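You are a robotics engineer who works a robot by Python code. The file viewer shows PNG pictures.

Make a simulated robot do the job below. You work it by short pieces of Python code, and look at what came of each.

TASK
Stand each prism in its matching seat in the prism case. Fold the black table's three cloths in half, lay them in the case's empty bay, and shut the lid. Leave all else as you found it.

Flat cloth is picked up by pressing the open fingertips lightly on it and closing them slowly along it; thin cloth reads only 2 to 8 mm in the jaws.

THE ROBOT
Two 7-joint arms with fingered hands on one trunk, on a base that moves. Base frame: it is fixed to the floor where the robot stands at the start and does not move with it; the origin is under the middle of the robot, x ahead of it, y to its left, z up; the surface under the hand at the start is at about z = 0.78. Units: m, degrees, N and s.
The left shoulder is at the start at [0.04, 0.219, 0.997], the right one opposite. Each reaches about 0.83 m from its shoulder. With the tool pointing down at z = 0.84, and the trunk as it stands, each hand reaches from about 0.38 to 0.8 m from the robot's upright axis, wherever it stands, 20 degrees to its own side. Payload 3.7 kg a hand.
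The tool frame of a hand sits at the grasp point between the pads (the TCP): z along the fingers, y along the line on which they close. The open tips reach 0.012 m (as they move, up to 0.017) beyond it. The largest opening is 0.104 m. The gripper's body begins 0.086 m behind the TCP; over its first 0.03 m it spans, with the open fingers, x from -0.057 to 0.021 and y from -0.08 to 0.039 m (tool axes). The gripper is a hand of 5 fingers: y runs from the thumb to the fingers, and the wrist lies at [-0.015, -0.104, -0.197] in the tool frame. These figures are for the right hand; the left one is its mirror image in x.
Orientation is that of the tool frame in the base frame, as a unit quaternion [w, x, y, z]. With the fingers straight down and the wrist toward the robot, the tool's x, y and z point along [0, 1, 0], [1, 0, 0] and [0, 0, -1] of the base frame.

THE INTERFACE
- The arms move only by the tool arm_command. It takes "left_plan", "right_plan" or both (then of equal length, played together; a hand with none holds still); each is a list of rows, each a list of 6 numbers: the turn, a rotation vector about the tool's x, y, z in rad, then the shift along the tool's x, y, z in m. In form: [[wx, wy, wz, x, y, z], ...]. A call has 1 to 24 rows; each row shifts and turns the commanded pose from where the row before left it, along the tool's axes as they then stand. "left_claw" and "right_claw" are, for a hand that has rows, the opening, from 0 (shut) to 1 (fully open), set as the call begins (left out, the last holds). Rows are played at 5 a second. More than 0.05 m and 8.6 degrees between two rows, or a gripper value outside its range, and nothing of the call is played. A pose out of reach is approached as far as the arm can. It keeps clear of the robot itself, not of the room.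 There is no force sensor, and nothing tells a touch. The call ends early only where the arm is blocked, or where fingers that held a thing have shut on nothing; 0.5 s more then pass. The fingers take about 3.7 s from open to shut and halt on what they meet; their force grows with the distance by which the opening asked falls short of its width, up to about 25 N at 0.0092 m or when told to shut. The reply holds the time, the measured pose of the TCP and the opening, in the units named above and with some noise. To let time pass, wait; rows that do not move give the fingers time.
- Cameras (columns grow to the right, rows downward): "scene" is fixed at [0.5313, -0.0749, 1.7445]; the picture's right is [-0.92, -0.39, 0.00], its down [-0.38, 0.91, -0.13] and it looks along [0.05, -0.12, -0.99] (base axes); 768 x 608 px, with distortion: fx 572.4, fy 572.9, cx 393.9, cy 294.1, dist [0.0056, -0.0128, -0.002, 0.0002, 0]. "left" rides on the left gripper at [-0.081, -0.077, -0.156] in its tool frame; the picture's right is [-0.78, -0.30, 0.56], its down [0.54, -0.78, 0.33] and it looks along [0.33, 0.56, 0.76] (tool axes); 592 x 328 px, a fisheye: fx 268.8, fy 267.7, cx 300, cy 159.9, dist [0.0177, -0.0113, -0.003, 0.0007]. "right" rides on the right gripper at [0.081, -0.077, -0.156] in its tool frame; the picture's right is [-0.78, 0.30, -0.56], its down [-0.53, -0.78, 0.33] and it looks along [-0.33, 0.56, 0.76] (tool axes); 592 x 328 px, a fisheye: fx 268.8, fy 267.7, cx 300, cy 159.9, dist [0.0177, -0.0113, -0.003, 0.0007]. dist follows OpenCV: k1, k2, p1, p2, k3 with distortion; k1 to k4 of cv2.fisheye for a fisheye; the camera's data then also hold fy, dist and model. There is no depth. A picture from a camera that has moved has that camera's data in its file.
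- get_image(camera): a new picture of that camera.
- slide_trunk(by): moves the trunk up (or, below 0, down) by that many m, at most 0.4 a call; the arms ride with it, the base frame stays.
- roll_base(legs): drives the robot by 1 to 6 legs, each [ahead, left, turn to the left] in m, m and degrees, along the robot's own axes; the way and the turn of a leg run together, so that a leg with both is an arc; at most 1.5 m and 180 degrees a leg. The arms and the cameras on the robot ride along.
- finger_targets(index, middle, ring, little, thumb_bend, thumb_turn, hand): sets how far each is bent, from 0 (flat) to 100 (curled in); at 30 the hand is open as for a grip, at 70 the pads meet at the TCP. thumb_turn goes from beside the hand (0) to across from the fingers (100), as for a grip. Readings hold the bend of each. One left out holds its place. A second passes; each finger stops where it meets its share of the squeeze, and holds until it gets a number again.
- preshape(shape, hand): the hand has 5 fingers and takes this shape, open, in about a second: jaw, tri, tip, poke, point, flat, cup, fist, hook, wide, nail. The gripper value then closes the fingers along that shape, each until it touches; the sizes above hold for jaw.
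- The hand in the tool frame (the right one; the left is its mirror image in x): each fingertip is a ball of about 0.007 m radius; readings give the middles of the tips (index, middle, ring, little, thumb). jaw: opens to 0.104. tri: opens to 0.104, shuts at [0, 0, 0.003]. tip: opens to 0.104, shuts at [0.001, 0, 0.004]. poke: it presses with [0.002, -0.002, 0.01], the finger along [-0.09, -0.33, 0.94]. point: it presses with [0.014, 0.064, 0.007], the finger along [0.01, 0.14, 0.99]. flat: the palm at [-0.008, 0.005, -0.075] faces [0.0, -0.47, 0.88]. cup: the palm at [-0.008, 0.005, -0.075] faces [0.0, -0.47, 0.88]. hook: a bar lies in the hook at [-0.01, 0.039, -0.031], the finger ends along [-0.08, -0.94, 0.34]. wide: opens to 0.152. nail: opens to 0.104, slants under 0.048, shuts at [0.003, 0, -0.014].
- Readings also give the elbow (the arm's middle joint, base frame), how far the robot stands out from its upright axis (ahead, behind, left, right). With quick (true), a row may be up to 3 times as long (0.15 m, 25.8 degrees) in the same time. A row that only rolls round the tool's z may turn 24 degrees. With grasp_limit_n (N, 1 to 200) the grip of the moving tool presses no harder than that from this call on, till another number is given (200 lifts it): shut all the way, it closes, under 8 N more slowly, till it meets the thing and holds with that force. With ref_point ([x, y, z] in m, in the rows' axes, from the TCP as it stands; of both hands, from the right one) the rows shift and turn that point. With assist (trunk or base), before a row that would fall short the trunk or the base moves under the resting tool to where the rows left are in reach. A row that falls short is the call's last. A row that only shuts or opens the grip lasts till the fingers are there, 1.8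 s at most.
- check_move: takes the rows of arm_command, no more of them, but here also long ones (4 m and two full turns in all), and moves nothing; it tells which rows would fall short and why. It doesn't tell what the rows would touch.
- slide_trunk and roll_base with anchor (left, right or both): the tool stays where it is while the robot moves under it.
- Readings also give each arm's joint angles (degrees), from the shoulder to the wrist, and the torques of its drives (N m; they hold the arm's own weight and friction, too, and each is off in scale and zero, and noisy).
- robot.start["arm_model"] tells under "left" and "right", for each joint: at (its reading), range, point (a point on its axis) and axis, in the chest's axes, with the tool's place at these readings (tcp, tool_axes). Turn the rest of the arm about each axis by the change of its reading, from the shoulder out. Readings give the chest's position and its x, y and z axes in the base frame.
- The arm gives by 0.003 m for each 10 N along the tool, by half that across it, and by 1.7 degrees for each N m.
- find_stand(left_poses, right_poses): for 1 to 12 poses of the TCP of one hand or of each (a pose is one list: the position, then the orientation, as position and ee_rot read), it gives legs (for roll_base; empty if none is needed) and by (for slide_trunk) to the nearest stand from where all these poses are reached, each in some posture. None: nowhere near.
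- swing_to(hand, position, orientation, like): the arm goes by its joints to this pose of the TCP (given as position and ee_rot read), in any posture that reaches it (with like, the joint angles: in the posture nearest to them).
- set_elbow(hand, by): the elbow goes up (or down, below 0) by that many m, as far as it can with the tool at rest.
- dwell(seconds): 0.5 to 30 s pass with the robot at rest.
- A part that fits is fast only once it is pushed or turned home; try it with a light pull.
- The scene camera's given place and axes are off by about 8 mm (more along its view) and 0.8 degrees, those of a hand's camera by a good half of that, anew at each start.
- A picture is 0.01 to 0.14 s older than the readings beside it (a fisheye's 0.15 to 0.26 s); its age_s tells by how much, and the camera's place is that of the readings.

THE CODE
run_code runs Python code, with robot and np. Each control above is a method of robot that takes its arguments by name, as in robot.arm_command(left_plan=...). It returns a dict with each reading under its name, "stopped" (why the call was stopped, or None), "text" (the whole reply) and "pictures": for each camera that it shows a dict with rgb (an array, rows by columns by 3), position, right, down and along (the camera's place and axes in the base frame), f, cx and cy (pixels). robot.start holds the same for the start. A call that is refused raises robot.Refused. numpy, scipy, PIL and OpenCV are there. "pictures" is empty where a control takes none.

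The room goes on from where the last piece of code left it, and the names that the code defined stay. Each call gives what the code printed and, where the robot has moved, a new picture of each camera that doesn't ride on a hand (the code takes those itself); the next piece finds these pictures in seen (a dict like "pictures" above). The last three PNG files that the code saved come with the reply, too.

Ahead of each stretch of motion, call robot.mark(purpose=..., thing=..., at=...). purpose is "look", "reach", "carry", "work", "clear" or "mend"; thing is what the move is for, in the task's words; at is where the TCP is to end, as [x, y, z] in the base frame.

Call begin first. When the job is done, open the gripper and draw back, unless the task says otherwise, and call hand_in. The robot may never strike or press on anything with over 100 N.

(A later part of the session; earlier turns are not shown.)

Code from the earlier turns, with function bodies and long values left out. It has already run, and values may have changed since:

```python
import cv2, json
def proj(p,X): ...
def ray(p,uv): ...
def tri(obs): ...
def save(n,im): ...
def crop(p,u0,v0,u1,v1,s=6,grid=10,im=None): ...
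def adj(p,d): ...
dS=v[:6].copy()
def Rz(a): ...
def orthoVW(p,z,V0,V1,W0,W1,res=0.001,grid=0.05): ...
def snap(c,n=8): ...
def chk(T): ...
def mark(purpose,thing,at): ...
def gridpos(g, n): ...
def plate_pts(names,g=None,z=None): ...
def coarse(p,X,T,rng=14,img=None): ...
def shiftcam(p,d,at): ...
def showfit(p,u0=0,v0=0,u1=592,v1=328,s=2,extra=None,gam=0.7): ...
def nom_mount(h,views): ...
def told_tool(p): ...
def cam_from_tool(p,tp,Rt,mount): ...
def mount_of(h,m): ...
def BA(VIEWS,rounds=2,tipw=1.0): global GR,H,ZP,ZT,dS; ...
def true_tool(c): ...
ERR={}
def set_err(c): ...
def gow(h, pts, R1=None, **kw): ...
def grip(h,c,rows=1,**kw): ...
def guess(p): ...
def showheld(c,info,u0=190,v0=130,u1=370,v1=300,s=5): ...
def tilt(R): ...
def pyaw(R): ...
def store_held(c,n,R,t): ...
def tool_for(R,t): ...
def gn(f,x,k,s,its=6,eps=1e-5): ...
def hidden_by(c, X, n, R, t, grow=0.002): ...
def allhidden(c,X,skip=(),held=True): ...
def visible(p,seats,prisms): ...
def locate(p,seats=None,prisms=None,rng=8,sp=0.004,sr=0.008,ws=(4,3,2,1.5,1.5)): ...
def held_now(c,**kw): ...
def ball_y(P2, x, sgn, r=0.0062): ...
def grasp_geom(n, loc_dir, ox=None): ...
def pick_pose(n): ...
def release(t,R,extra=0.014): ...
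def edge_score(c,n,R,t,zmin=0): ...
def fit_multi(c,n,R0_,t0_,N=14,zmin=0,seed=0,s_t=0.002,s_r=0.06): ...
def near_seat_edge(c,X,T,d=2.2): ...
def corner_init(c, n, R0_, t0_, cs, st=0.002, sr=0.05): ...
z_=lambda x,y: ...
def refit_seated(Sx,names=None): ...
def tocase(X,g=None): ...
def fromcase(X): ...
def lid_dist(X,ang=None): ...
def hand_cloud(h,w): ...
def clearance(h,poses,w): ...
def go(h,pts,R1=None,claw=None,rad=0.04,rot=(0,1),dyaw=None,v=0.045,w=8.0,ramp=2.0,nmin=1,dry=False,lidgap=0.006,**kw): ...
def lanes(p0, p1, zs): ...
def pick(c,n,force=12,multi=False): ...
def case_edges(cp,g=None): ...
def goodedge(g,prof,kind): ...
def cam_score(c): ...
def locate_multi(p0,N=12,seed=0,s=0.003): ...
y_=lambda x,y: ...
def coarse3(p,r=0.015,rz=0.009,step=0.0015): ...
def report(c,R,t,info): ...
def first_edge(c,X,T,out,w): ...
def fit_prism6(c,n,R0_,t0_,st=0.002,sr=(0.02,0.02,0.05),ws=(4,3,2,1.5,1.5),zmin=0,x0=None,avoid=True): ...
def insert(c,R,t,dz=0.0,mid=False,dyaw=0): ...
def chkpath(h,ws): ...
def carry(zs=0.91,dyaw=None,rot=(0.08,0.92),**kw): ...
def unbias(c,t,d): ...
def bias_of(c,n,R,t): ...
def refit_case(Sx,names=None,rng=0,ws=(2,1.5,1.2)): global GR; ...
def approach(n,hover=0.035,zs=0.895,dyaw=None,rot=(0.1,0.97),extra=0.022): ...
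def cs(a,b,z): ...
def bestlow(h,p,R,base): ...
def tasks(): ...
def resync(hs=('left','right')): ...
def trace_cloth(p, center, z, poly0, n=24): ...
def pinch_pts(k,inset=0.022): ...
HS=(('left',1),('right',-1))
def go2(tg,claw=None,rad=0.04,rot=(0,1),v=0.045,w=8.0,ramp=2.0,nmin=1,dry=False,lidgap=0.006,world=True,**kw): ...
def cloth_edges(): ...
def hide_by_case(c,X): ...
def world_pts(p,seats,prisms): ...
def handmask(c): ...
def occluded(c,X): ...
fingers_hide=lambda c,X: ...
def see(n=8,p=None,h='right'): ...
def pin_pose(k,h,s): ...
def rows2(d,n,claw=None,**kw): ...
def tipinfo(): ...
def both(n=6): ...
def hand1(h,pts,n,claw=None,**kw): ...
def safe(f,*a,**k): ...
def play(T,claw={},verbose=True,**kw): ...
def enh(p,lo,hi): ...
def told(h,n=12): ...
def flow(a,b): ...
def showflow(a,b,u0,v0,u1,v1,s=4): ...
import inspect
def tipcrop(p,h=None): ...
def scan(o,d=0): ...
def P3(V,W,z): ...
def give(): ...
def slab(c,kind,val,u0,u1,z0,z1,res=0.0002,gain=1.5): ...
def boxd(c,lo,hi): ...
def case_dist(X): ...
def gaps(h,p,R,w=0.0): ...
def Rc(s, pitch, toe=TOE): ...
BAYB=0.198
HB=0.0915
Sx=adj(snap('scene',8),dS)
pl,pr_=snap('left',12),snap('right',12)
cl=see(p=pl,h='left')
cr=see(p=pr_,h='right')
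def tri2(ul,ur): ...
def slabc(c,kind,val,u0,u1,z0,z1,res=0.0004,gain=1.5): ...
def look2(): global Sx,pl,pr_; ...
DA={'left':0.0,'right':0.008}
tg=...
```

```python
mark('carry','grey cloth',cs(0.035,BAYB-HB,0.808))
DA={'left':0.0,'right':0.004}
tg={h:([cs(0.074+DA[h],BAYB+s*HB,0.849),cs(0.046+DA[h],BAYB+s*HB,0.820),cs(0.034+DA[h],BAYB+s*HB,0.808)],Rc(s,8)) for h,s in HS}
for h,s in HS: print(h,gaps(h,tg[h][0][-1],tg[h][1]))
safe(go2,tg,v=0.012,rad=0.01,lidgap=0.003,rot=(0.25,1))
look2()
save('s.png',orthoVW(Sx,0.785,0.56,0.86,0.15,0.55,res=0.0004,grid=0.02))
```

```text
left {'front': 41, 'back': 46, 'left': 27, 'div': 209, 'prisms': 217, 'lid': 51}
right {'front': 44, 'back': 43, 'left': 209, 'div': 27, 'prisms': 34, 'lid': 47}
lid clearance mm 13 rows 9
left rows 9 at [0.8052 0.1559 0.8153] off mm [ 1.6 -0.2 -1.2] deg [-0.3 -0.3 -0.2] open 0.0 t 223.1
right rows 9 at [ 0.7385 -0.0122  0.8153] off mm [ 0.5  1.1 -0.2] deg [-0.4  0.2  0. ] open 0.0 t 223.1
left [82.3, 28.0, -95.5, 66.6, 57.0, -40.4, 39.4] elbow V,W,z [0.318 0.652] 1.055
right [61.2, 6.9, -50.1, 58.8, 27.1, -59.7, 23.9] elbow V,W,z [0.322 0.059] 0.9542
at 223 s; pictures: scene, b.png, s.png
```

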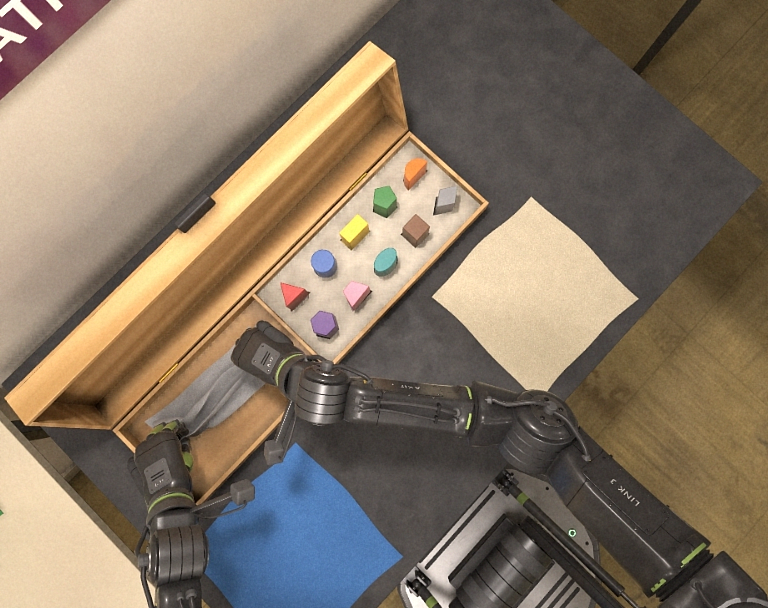

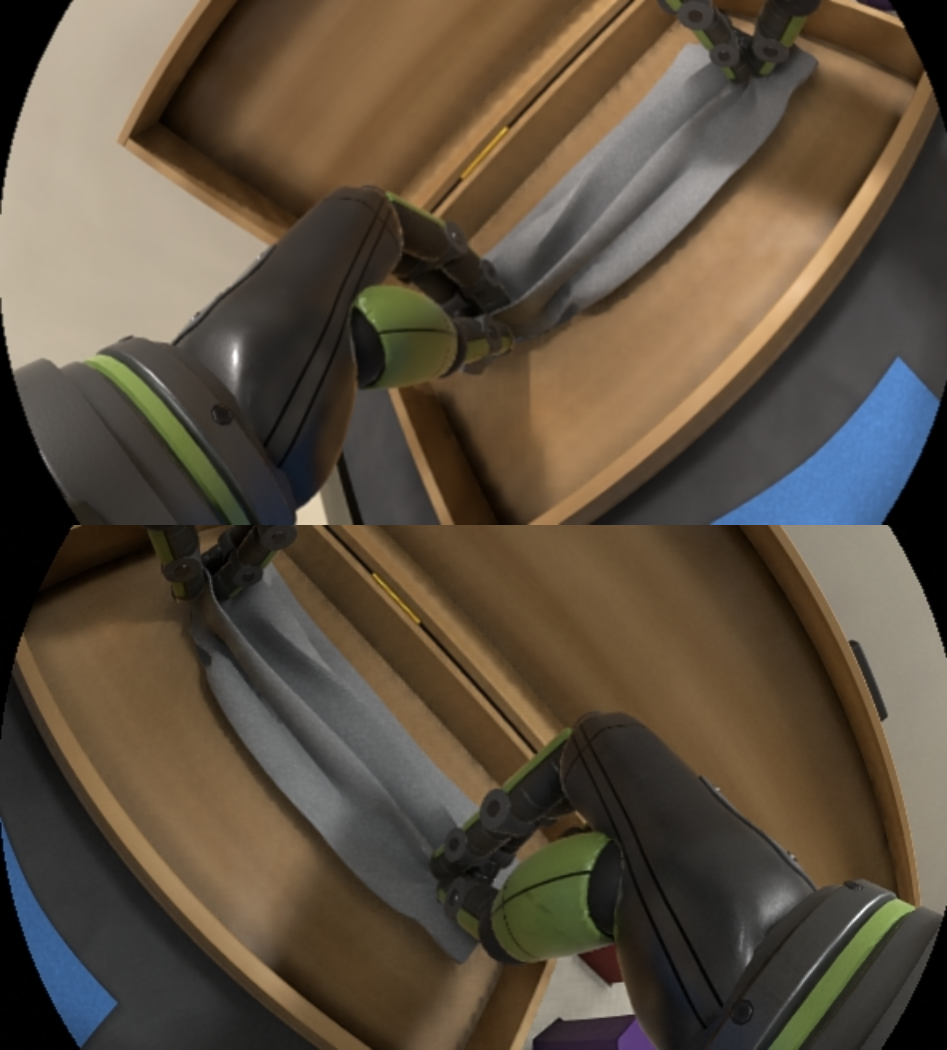

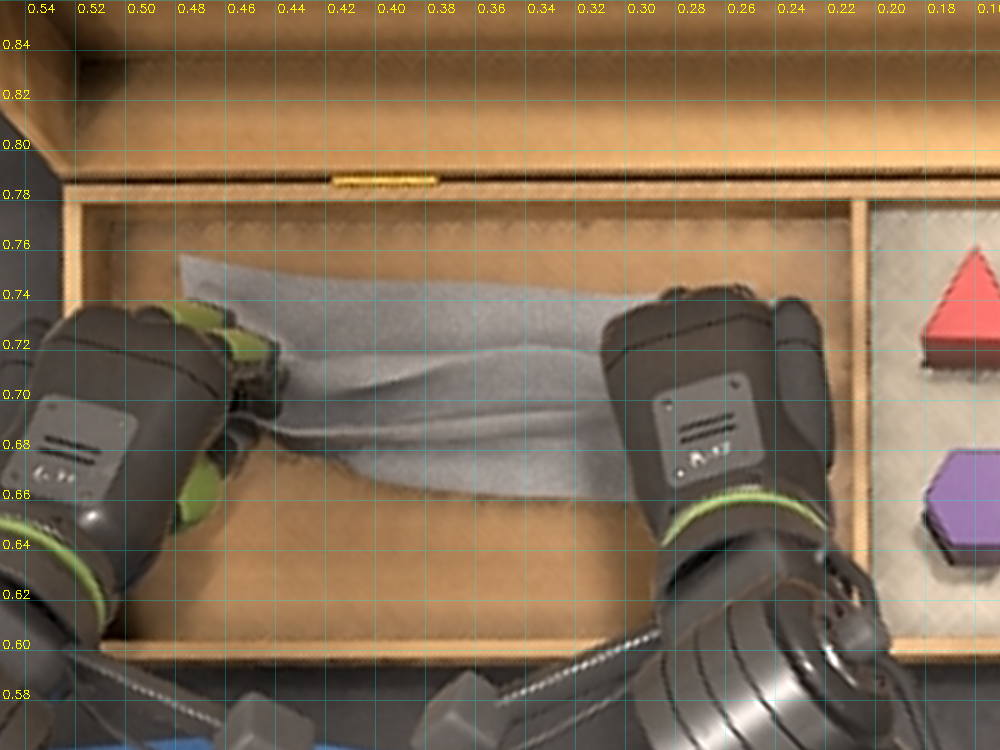

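```python
pl,pr_=snap('left',20),snap('right',20); Sx=adj(snap('scene',20),dS)
save('a.png',np.vstack([crop(pl,290,10,520,235,5,im=enh(pl,40,170))]))
save('b.png',np.vstack([crop(pr_,100,10,330,280,4.5,im=enh(pr_,30,140))]))
save('s.png',crop(Sx,130,330,270,450,9,im=enh(Sx,50,190)))
```

```text
at 223 s; pictures: a.png, b.png, s.png
```

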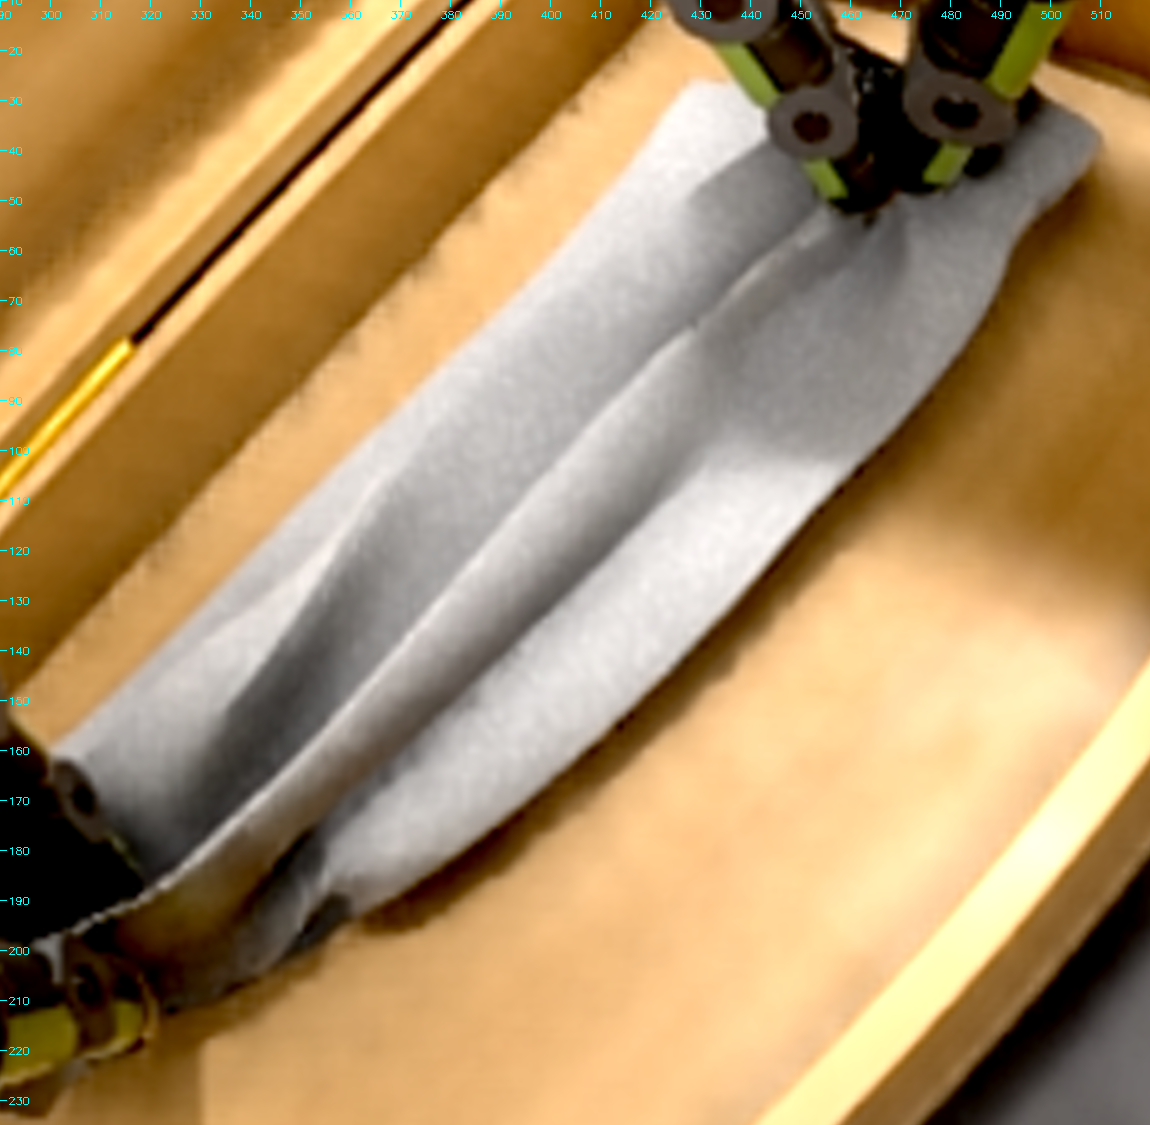

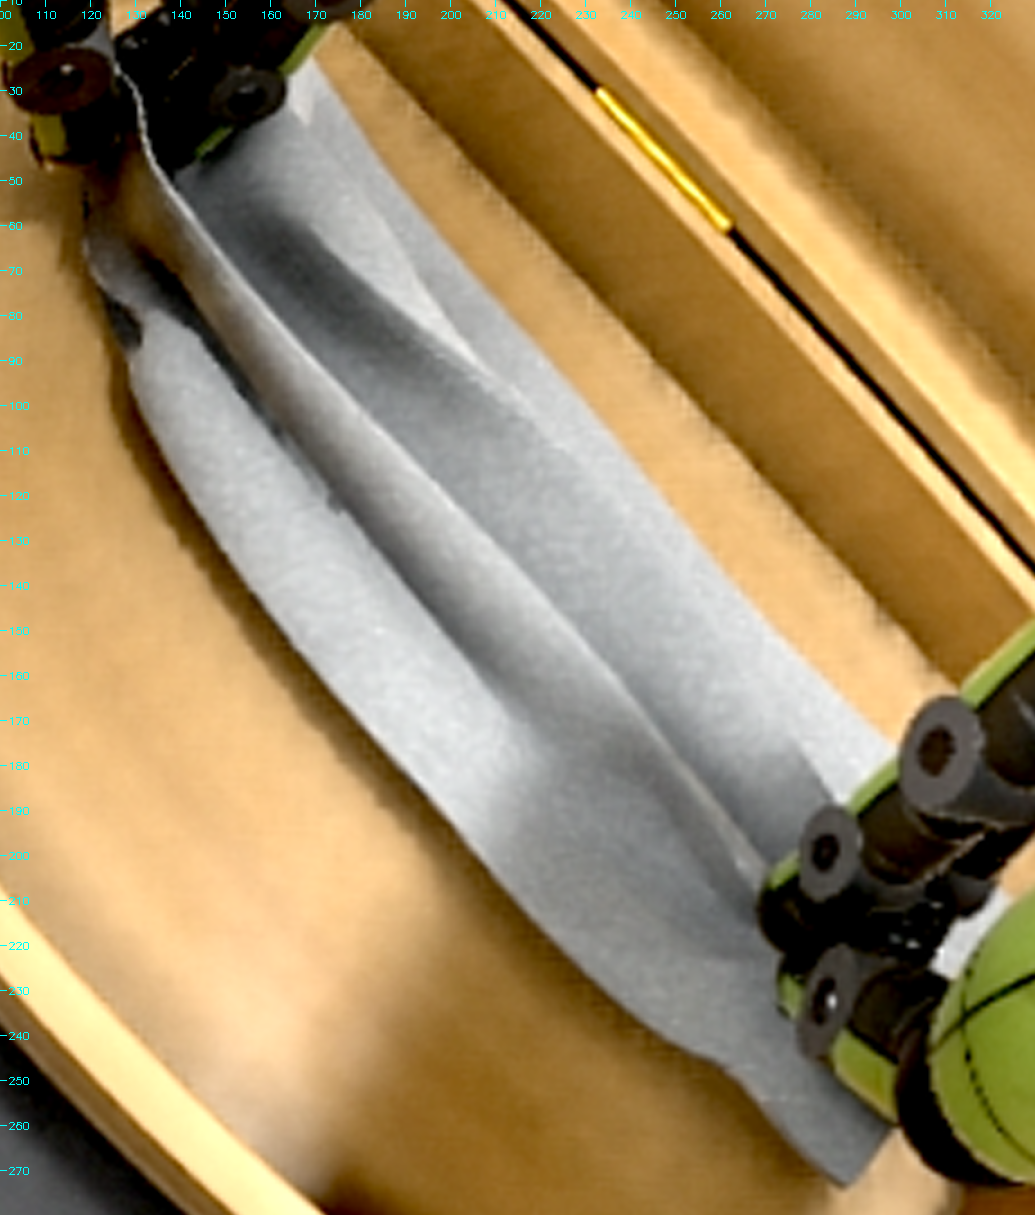

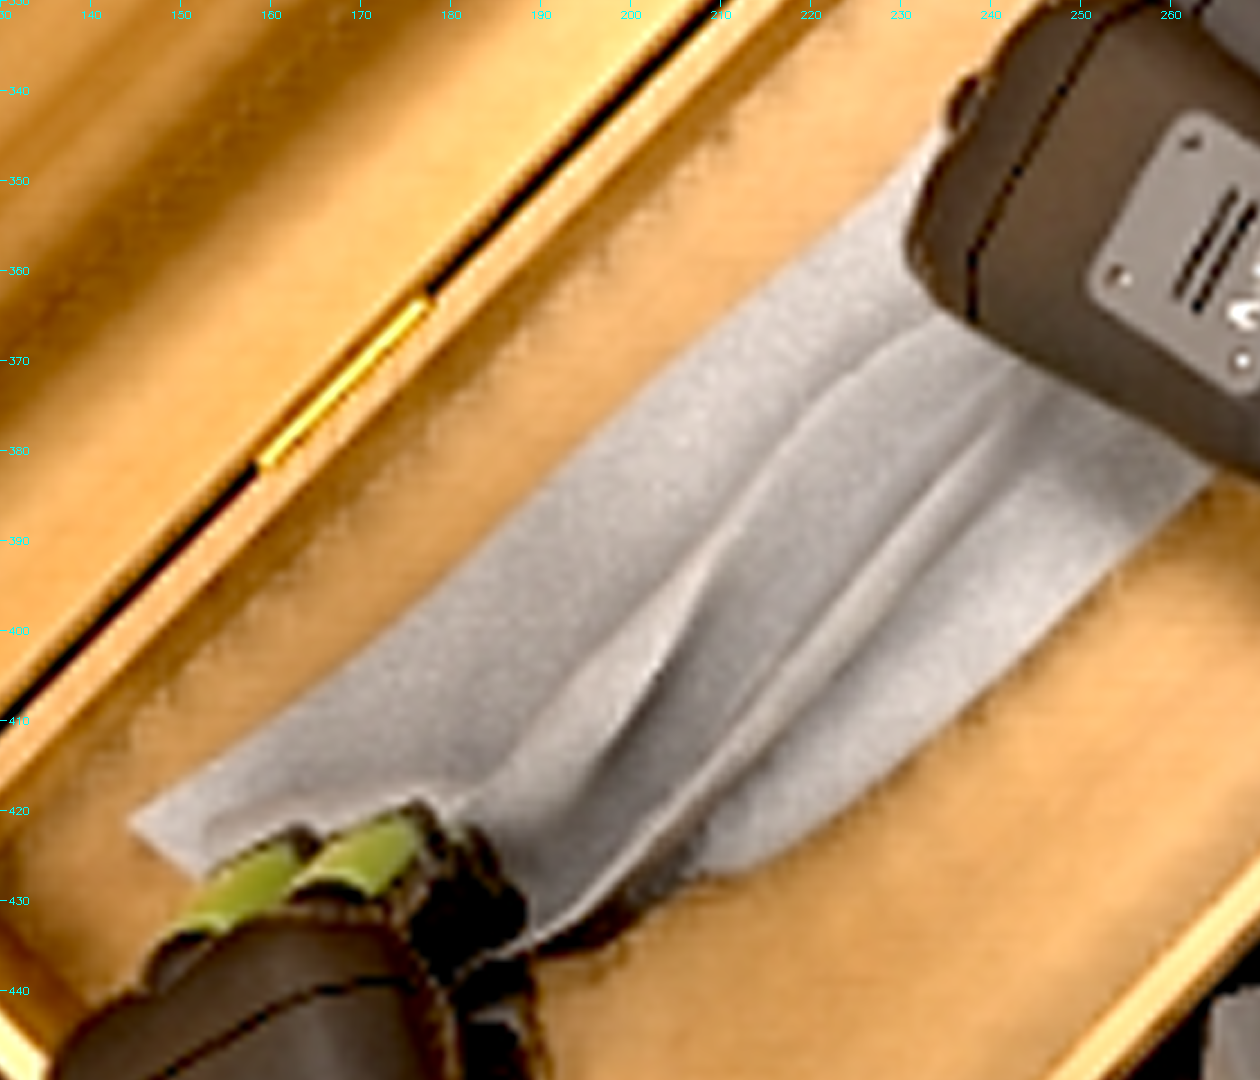

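```python
mark('mend','grey cloth',cs(0.098,BAYB-HB,0.897))
tg={'left':([cs(0.068,BAYB+HB,0.858),cs(0.100,BAYB+HB,0.884)],Rc(1,30)),'right':([cs(0.068,BAYB-HB,0.866),cs(0.098,BAYB-HB,0.898)],Rc(-1,30))}
for h,s in HS: print(h,gaps(h,tg[h][0][-1],tg[h][1]))
safe(go2,tg,v=0.018,rad=0.02,lidgap=0.003,rot=(0,0.8))
look2()
save('s.png',crop(Sx,100,290,290,470,6,im=enh(Sx,40,220)))
```

```text
left {'front': 112, 'back': 64, 'left': 80, 'div': 220, 'prisms': 223, 'lid': 16}
right {'front': 122, 'back': 77, 'left': 230, 'div': 90, 'prisms': 86, 'lid': 20}
lid clearance mm 17 rows 9
left rows 9 at [0.866  0.1316 0.8915] off mm [ 1.3  0.3 -1. ] deg [-0.2  0.2 -0.2] open 0.0 t 225.3
right rows 9 at [ 0.7943 -0.0344  0.9061] off mm [0.6 1.4 0.6] deg [-0.1 -0.  -0.2] open 0.0 t 225.3
left [82.3, 27.3, -91.4, 64.6, 29.1, -31.2, 55.6] elbow V,W,z [0.32  0.648] 1.0539
right [64.4, 7.6, -50.4, 60.4, 12.3, -46.2, 31.0] elbow V,W,z [0.328 0.056] 0.968
at 226 s; pictures: scene, b.png, s.png
```

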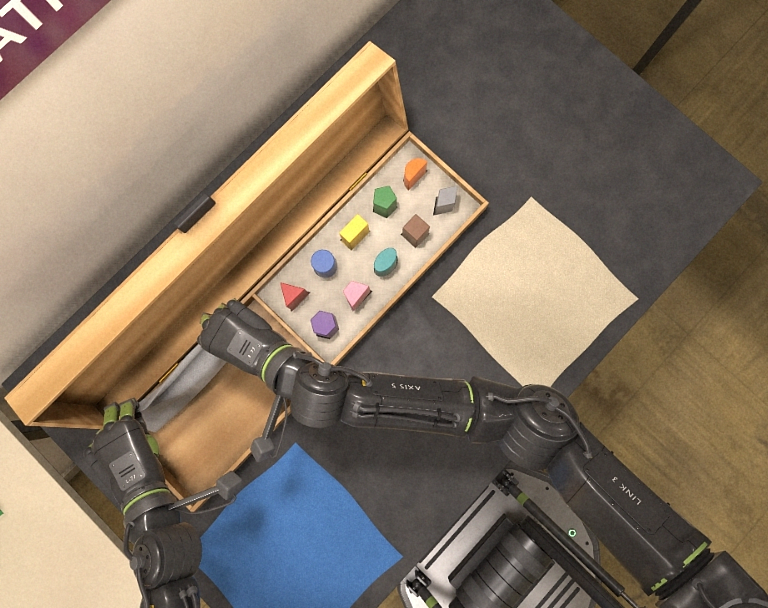

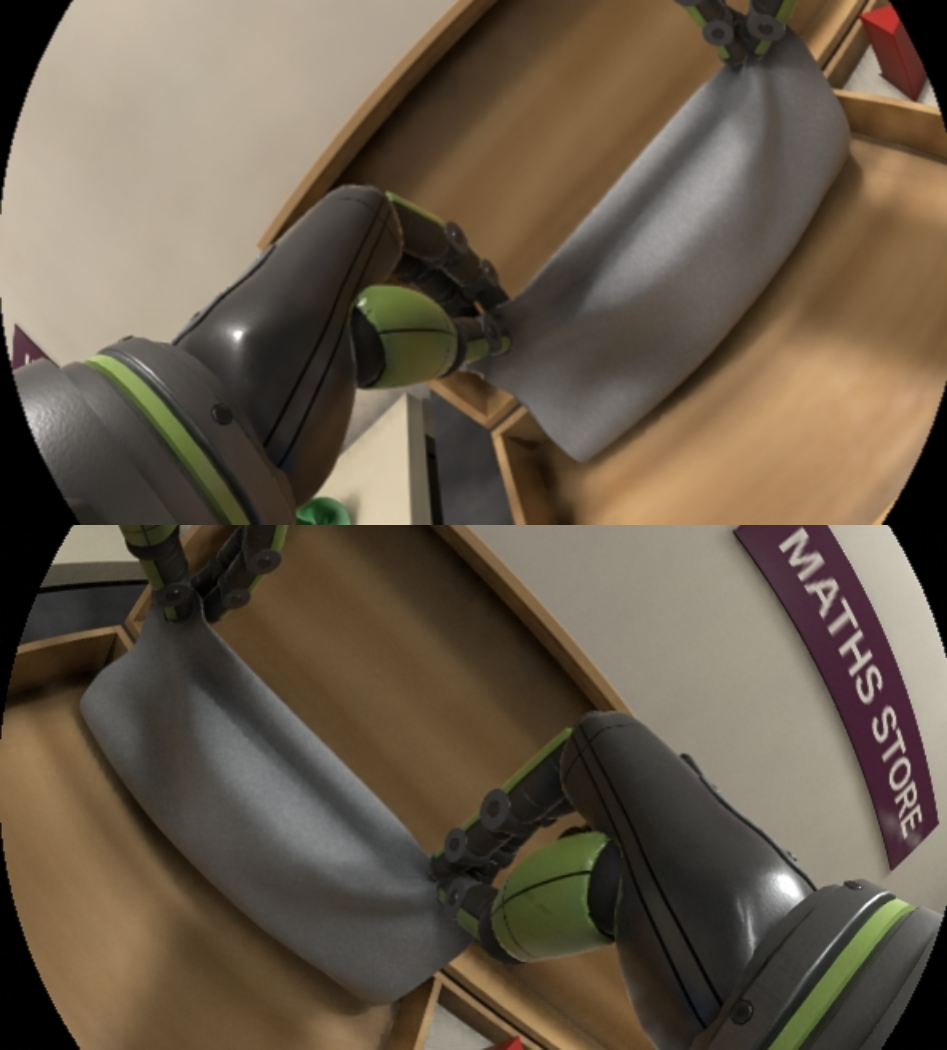

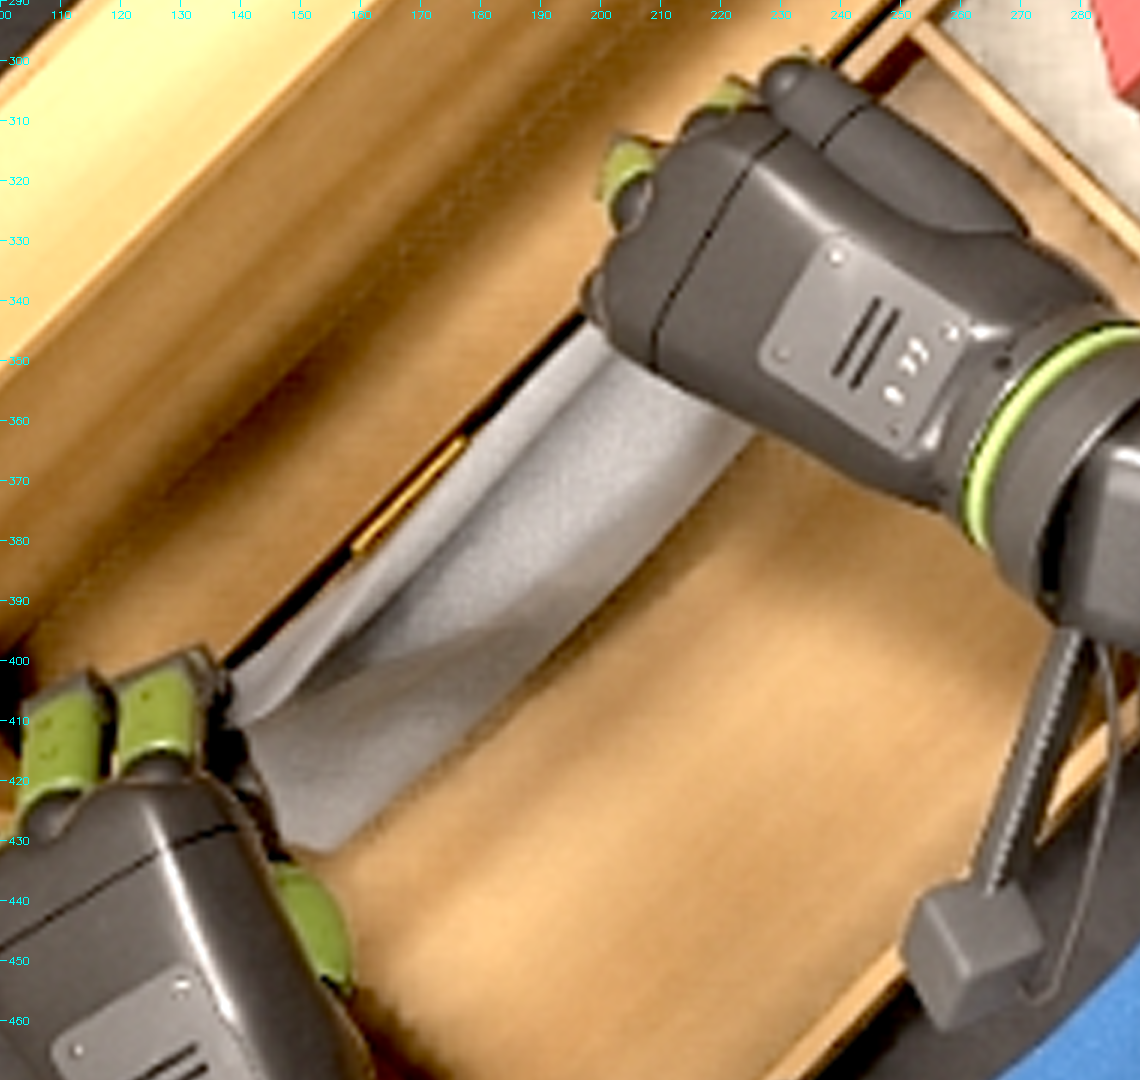

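```python
mark('carry','grey cloth',cs(0.018,BAYB-HB,0.826))
tg={'left':([cs(0.100,BAYB+HB,0.876),cs(0.060,BAYB+HB,0.853),cs(0.030,BAYB+HB,0.820)],Rc(1,12)),'right':([cs(0.097,BAYB-HB,0.892),cs(0.052,BAYB-HB,0.866),cs(0.018,BAYB-HB,0.826)],Rc(-1,12))}
for h,s in HS: print(h,gaps(h,tg[h][0][-1],tg[h][1]))
safe(go2,tg,v=0.013,rad=0.01,lidgap=0.003,rot=(0.4,1))
look2()
save('s.png',crop(Sx,110,310,300,480,6,im=enh(Sx,40,200)))
```

```text
left {'front': 41, 'back': 60, 'left': 40, 'div': 212, 'prisms': 222, 'lid': 59}
right {'front': 36, 'back': 73, 'left': 214, 'div': 44, 'prisms': 38, 'lid': 72}
lid clearance mm 17 rows 11
left rows 11 at [0.8016 0.1577 0.8274] off mm [ 1.7  0.1 -1.1] deg [-0.  -0.3  0.1] open 0.0 t 228.7
right rows 11 at [ 0.7193 -0.0046  0.8332] off mm [-0.2  1.2 -0.3] deg [-0.4  0.1 -0.1] open 0.0 t 228.7
left [82.9, 30.5, -96.0, 72.4, 49.1, -40.5, 47.0] elbow V,W,z [0.312 0.664] 1.058
right [58.0, 10.7, -50.1, 71.4, 22.5, -63.5, 28.8] elbow V,W,z [0.311 0.038] 0.9388
at 230 s; pictures: scene, b.png, s.png
```

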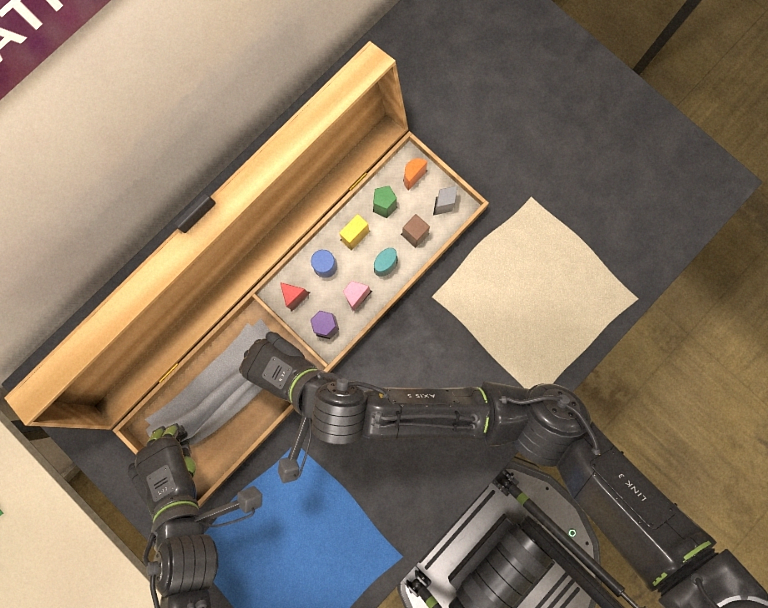

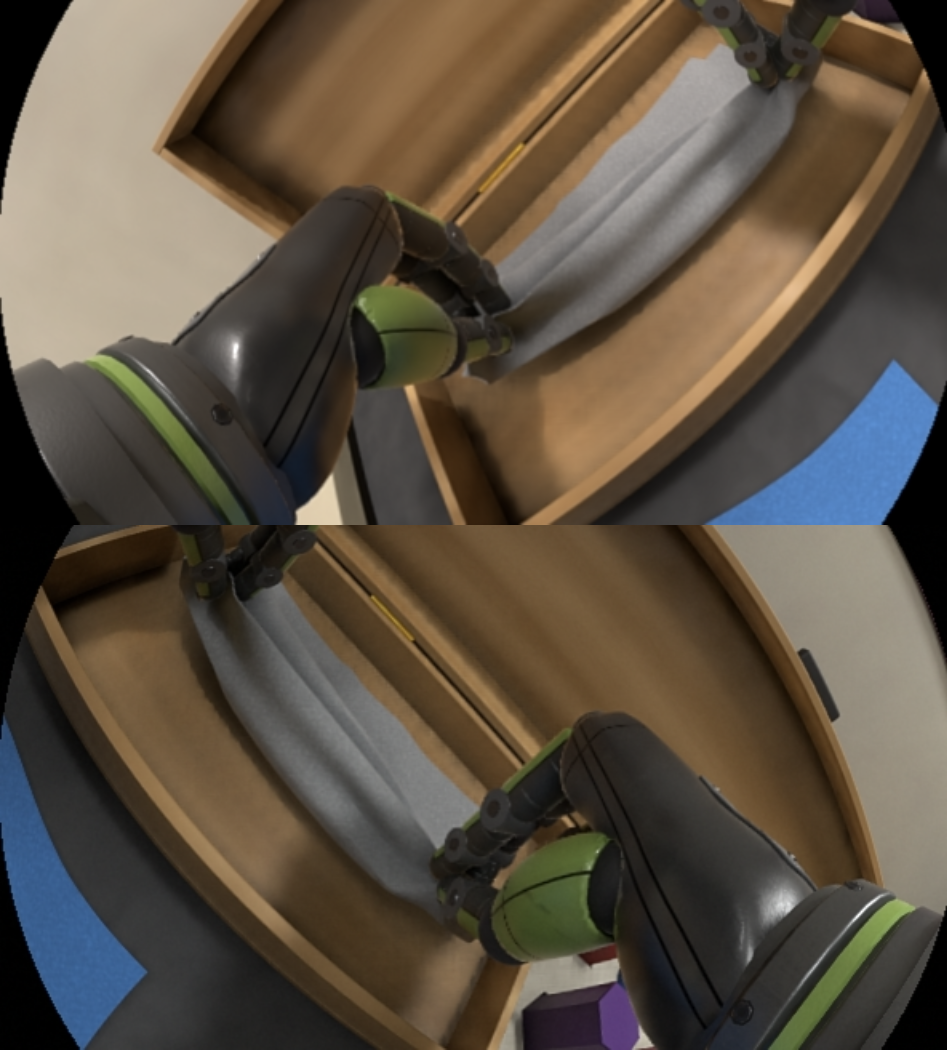

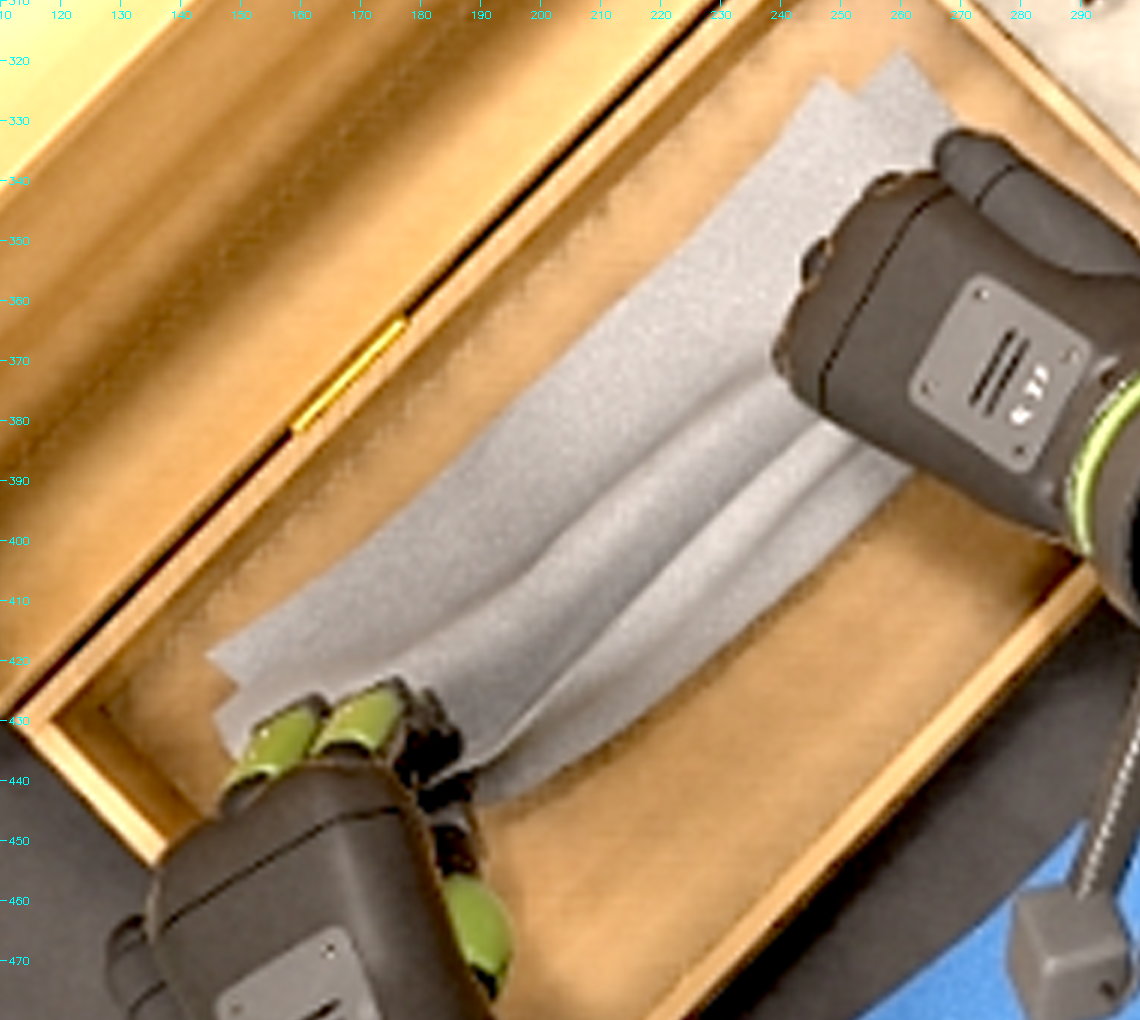

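```python
pl,pr_=snap('left',20),snap('right',20); Sx=adj(snap('scene',30),dS)
def orthoC(p,z,a0,a1,b0,b1,res=0.0003,lo=50,hi=190,grid=0.02):
    A=np.arange(a1,a0,-res); B=np.arange(b1,b0,-res); BB,AA=np.meshgrid(B,A)
    uv=proj(p,fromcase(np.stack([AA,BB,np.full_like(AA,z)],-1).reshape(-1,3))).reshape(*AA.shape,2).astype(np.float32)
    im=cv2.remap(p['f32'].astype(np.float32),uv[...,0],uv[...,1],cv2.INTER_CUBIC); im=np.clip(255*(im-lo)/(hi-lo),0,255).astype(np.uint8)
    for v in np.arange(np.ceil(b0/grid)*grid,b1,grid):
        k=int((b1-v)/res); cv2.line(im,(k,0),(k,12),(0,255,255),1); cv2.line(im,(k,im.shape[0]-12),(k,im.shape[0]),(0,255,255),1); cv2.putText(im,'%.2f'%v,(k+2,24),0,0.4,(0,255,255),1)
    for v in np.arange(np.ceil(a0/grid)*grid,a1,grid):
        k=int((a1-v)/res); cv2.line(im,(0,k),(14,k),(0,255,255),1); cv2.line(im,(im.shape[1]-14,k),(im.shape[1],k),(0,255,255),1); cv2.putText(im,'%.2f'%v,(16,k+4),0,0.4,(0,255,255),1)
    return im
save('s.png',orthoC(Sx,0.785,-0.06,0.14,0.03,0.37,lo=80,hi=175))
save('a.png',np.vstack([crop(pl,290,10,520,235,4.5,im=np.clip(255*(pl['f32']-70)/80,0,255).astype(np.uint8))]))
save('b.png',np.vstack([crop(pr_,100,10,330,280,4,im=np.clip(255*(pr_['f32']-55)/75,0,255).astype(np.uint8))]))
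```

```text
at 233 s; pictures: s.png, a.png, b.png
```

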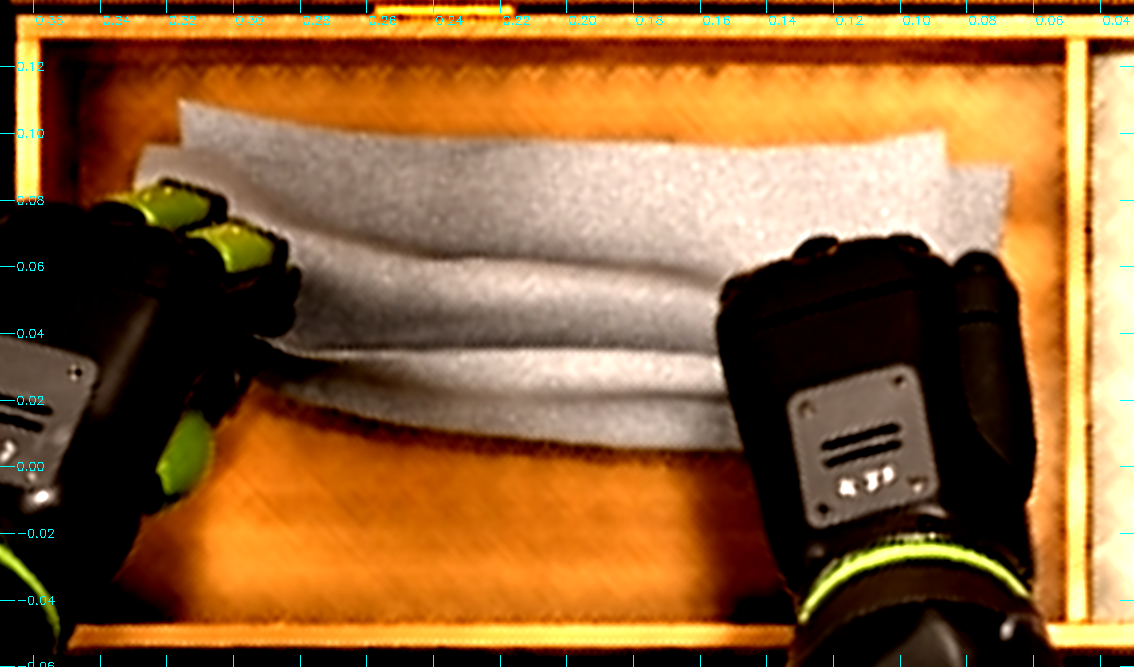

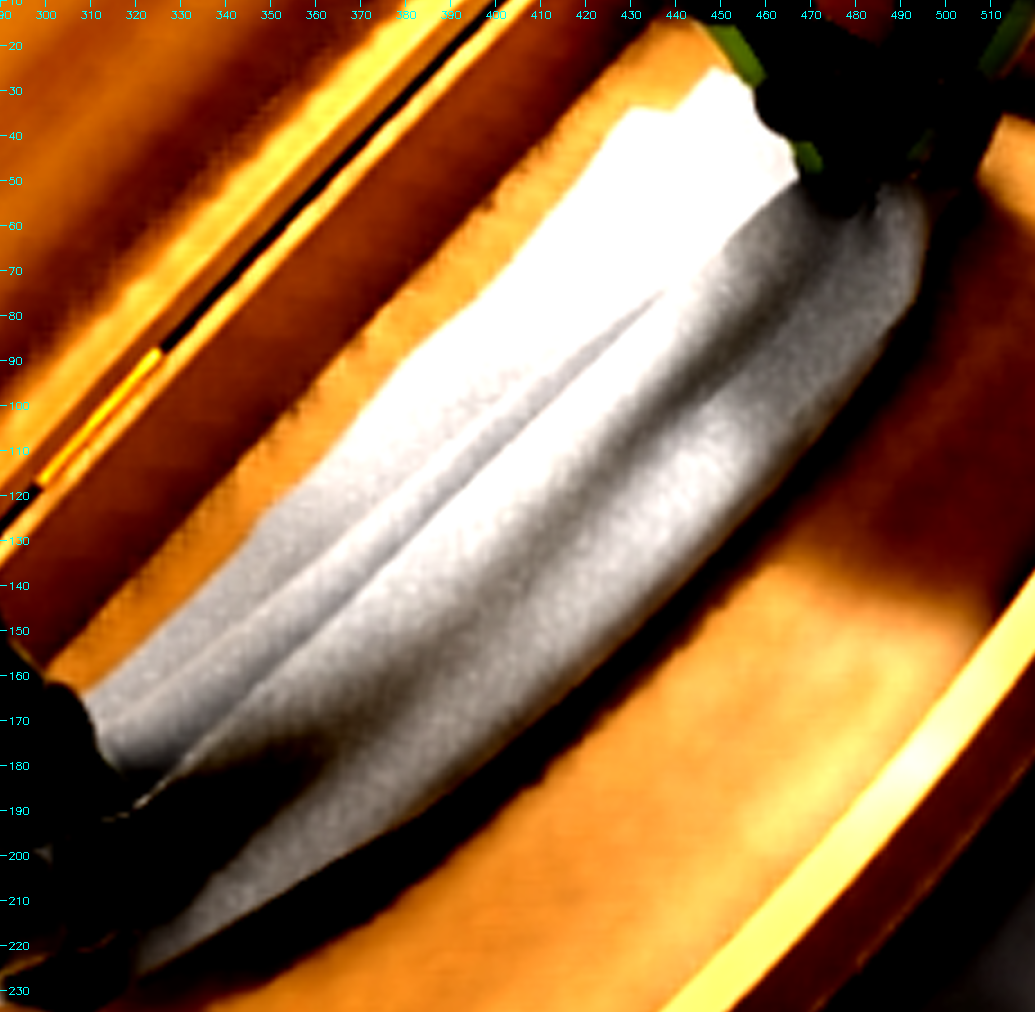

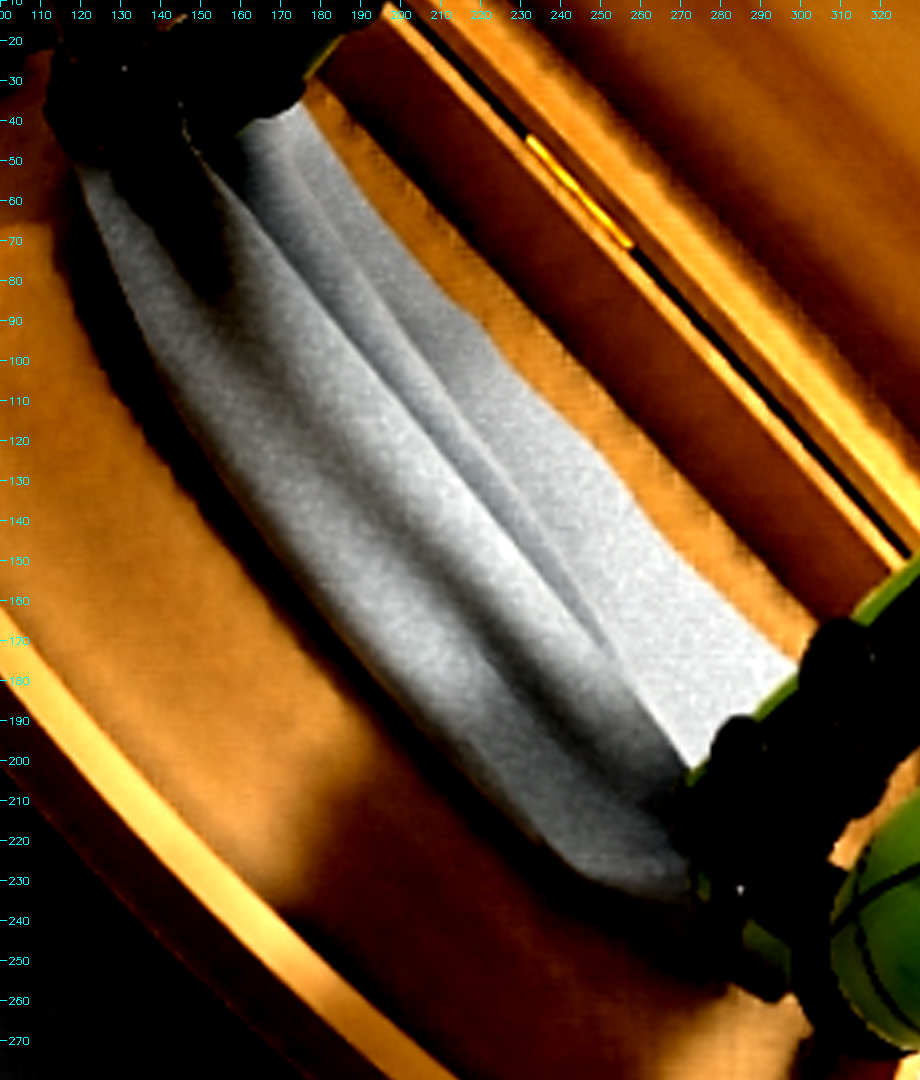

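```python
mark('carry','grey cloth',cs(-0.012,BAYB-HB,0.808))
tg={'left':([cs(0.013,BAYB+HB-0.002,0.808)],Rc(1,3)),'right':([cs(-0.012,BAYB-HB-0.001,0.809)],Rc(-1,3))}
for h,s in HS: print(h,gaps(h,tg[h][0][-1],tg[h][1]),gaps(h,tg[h][0][-1],tg[h][1],0.022))
safe(go2,tg,v=0.009,rad=0.01,lidgap=0.003)
look2(); Sx=adj(snap('scene',20),dS)
save('s.png',orthoC(Sx,0.785,-0.06,0.14,0.03,0.37,lo=60,hi=190))
```

```text
left {'front': 26, 'back': 61, 'left': 25, 'div': 208, 'prisms': 222, 'lid': 68} {'front': 23, 'back': 55, 'left': 26, 'div': 206, 'prisms': 222, 'lid': 62}
right {'front': 14, 'back': 85, 'left': 211, 'div': 24, 'prisms': 33, 'lid': 93} {'front': 12, 'back': 79, 'left': 210, 'div': 25, 'prisms': 35, 'lid': 86}
lid clearance mm 60 rows 6
left rows 6 at [0.7855 0.1613 0.8155] off mm [ 2.2 -0.8 -1. ] deg [-0.2 -0.2 -0.2] open 0.0 t 234.9
right rows 6 at [0.6918 0.0054 0.8165] off mm [0.5 0.9 0. ] deg [-0.2 -0.1 -0. ] open 0.0 t 234.9
left [83.8, 28.6, -96.0, 68.6, 63.0, -45.0, 37.2] elbow V,W,z [0.317 0.655] 1.062
right [58.1, 11.2, -50.4, 72.1, 29.2, -70.3, 28.3] elbow V,W,z [0.311 0.035] 0.9401
at 236 s; pictures: scene, b.png, s.png
```

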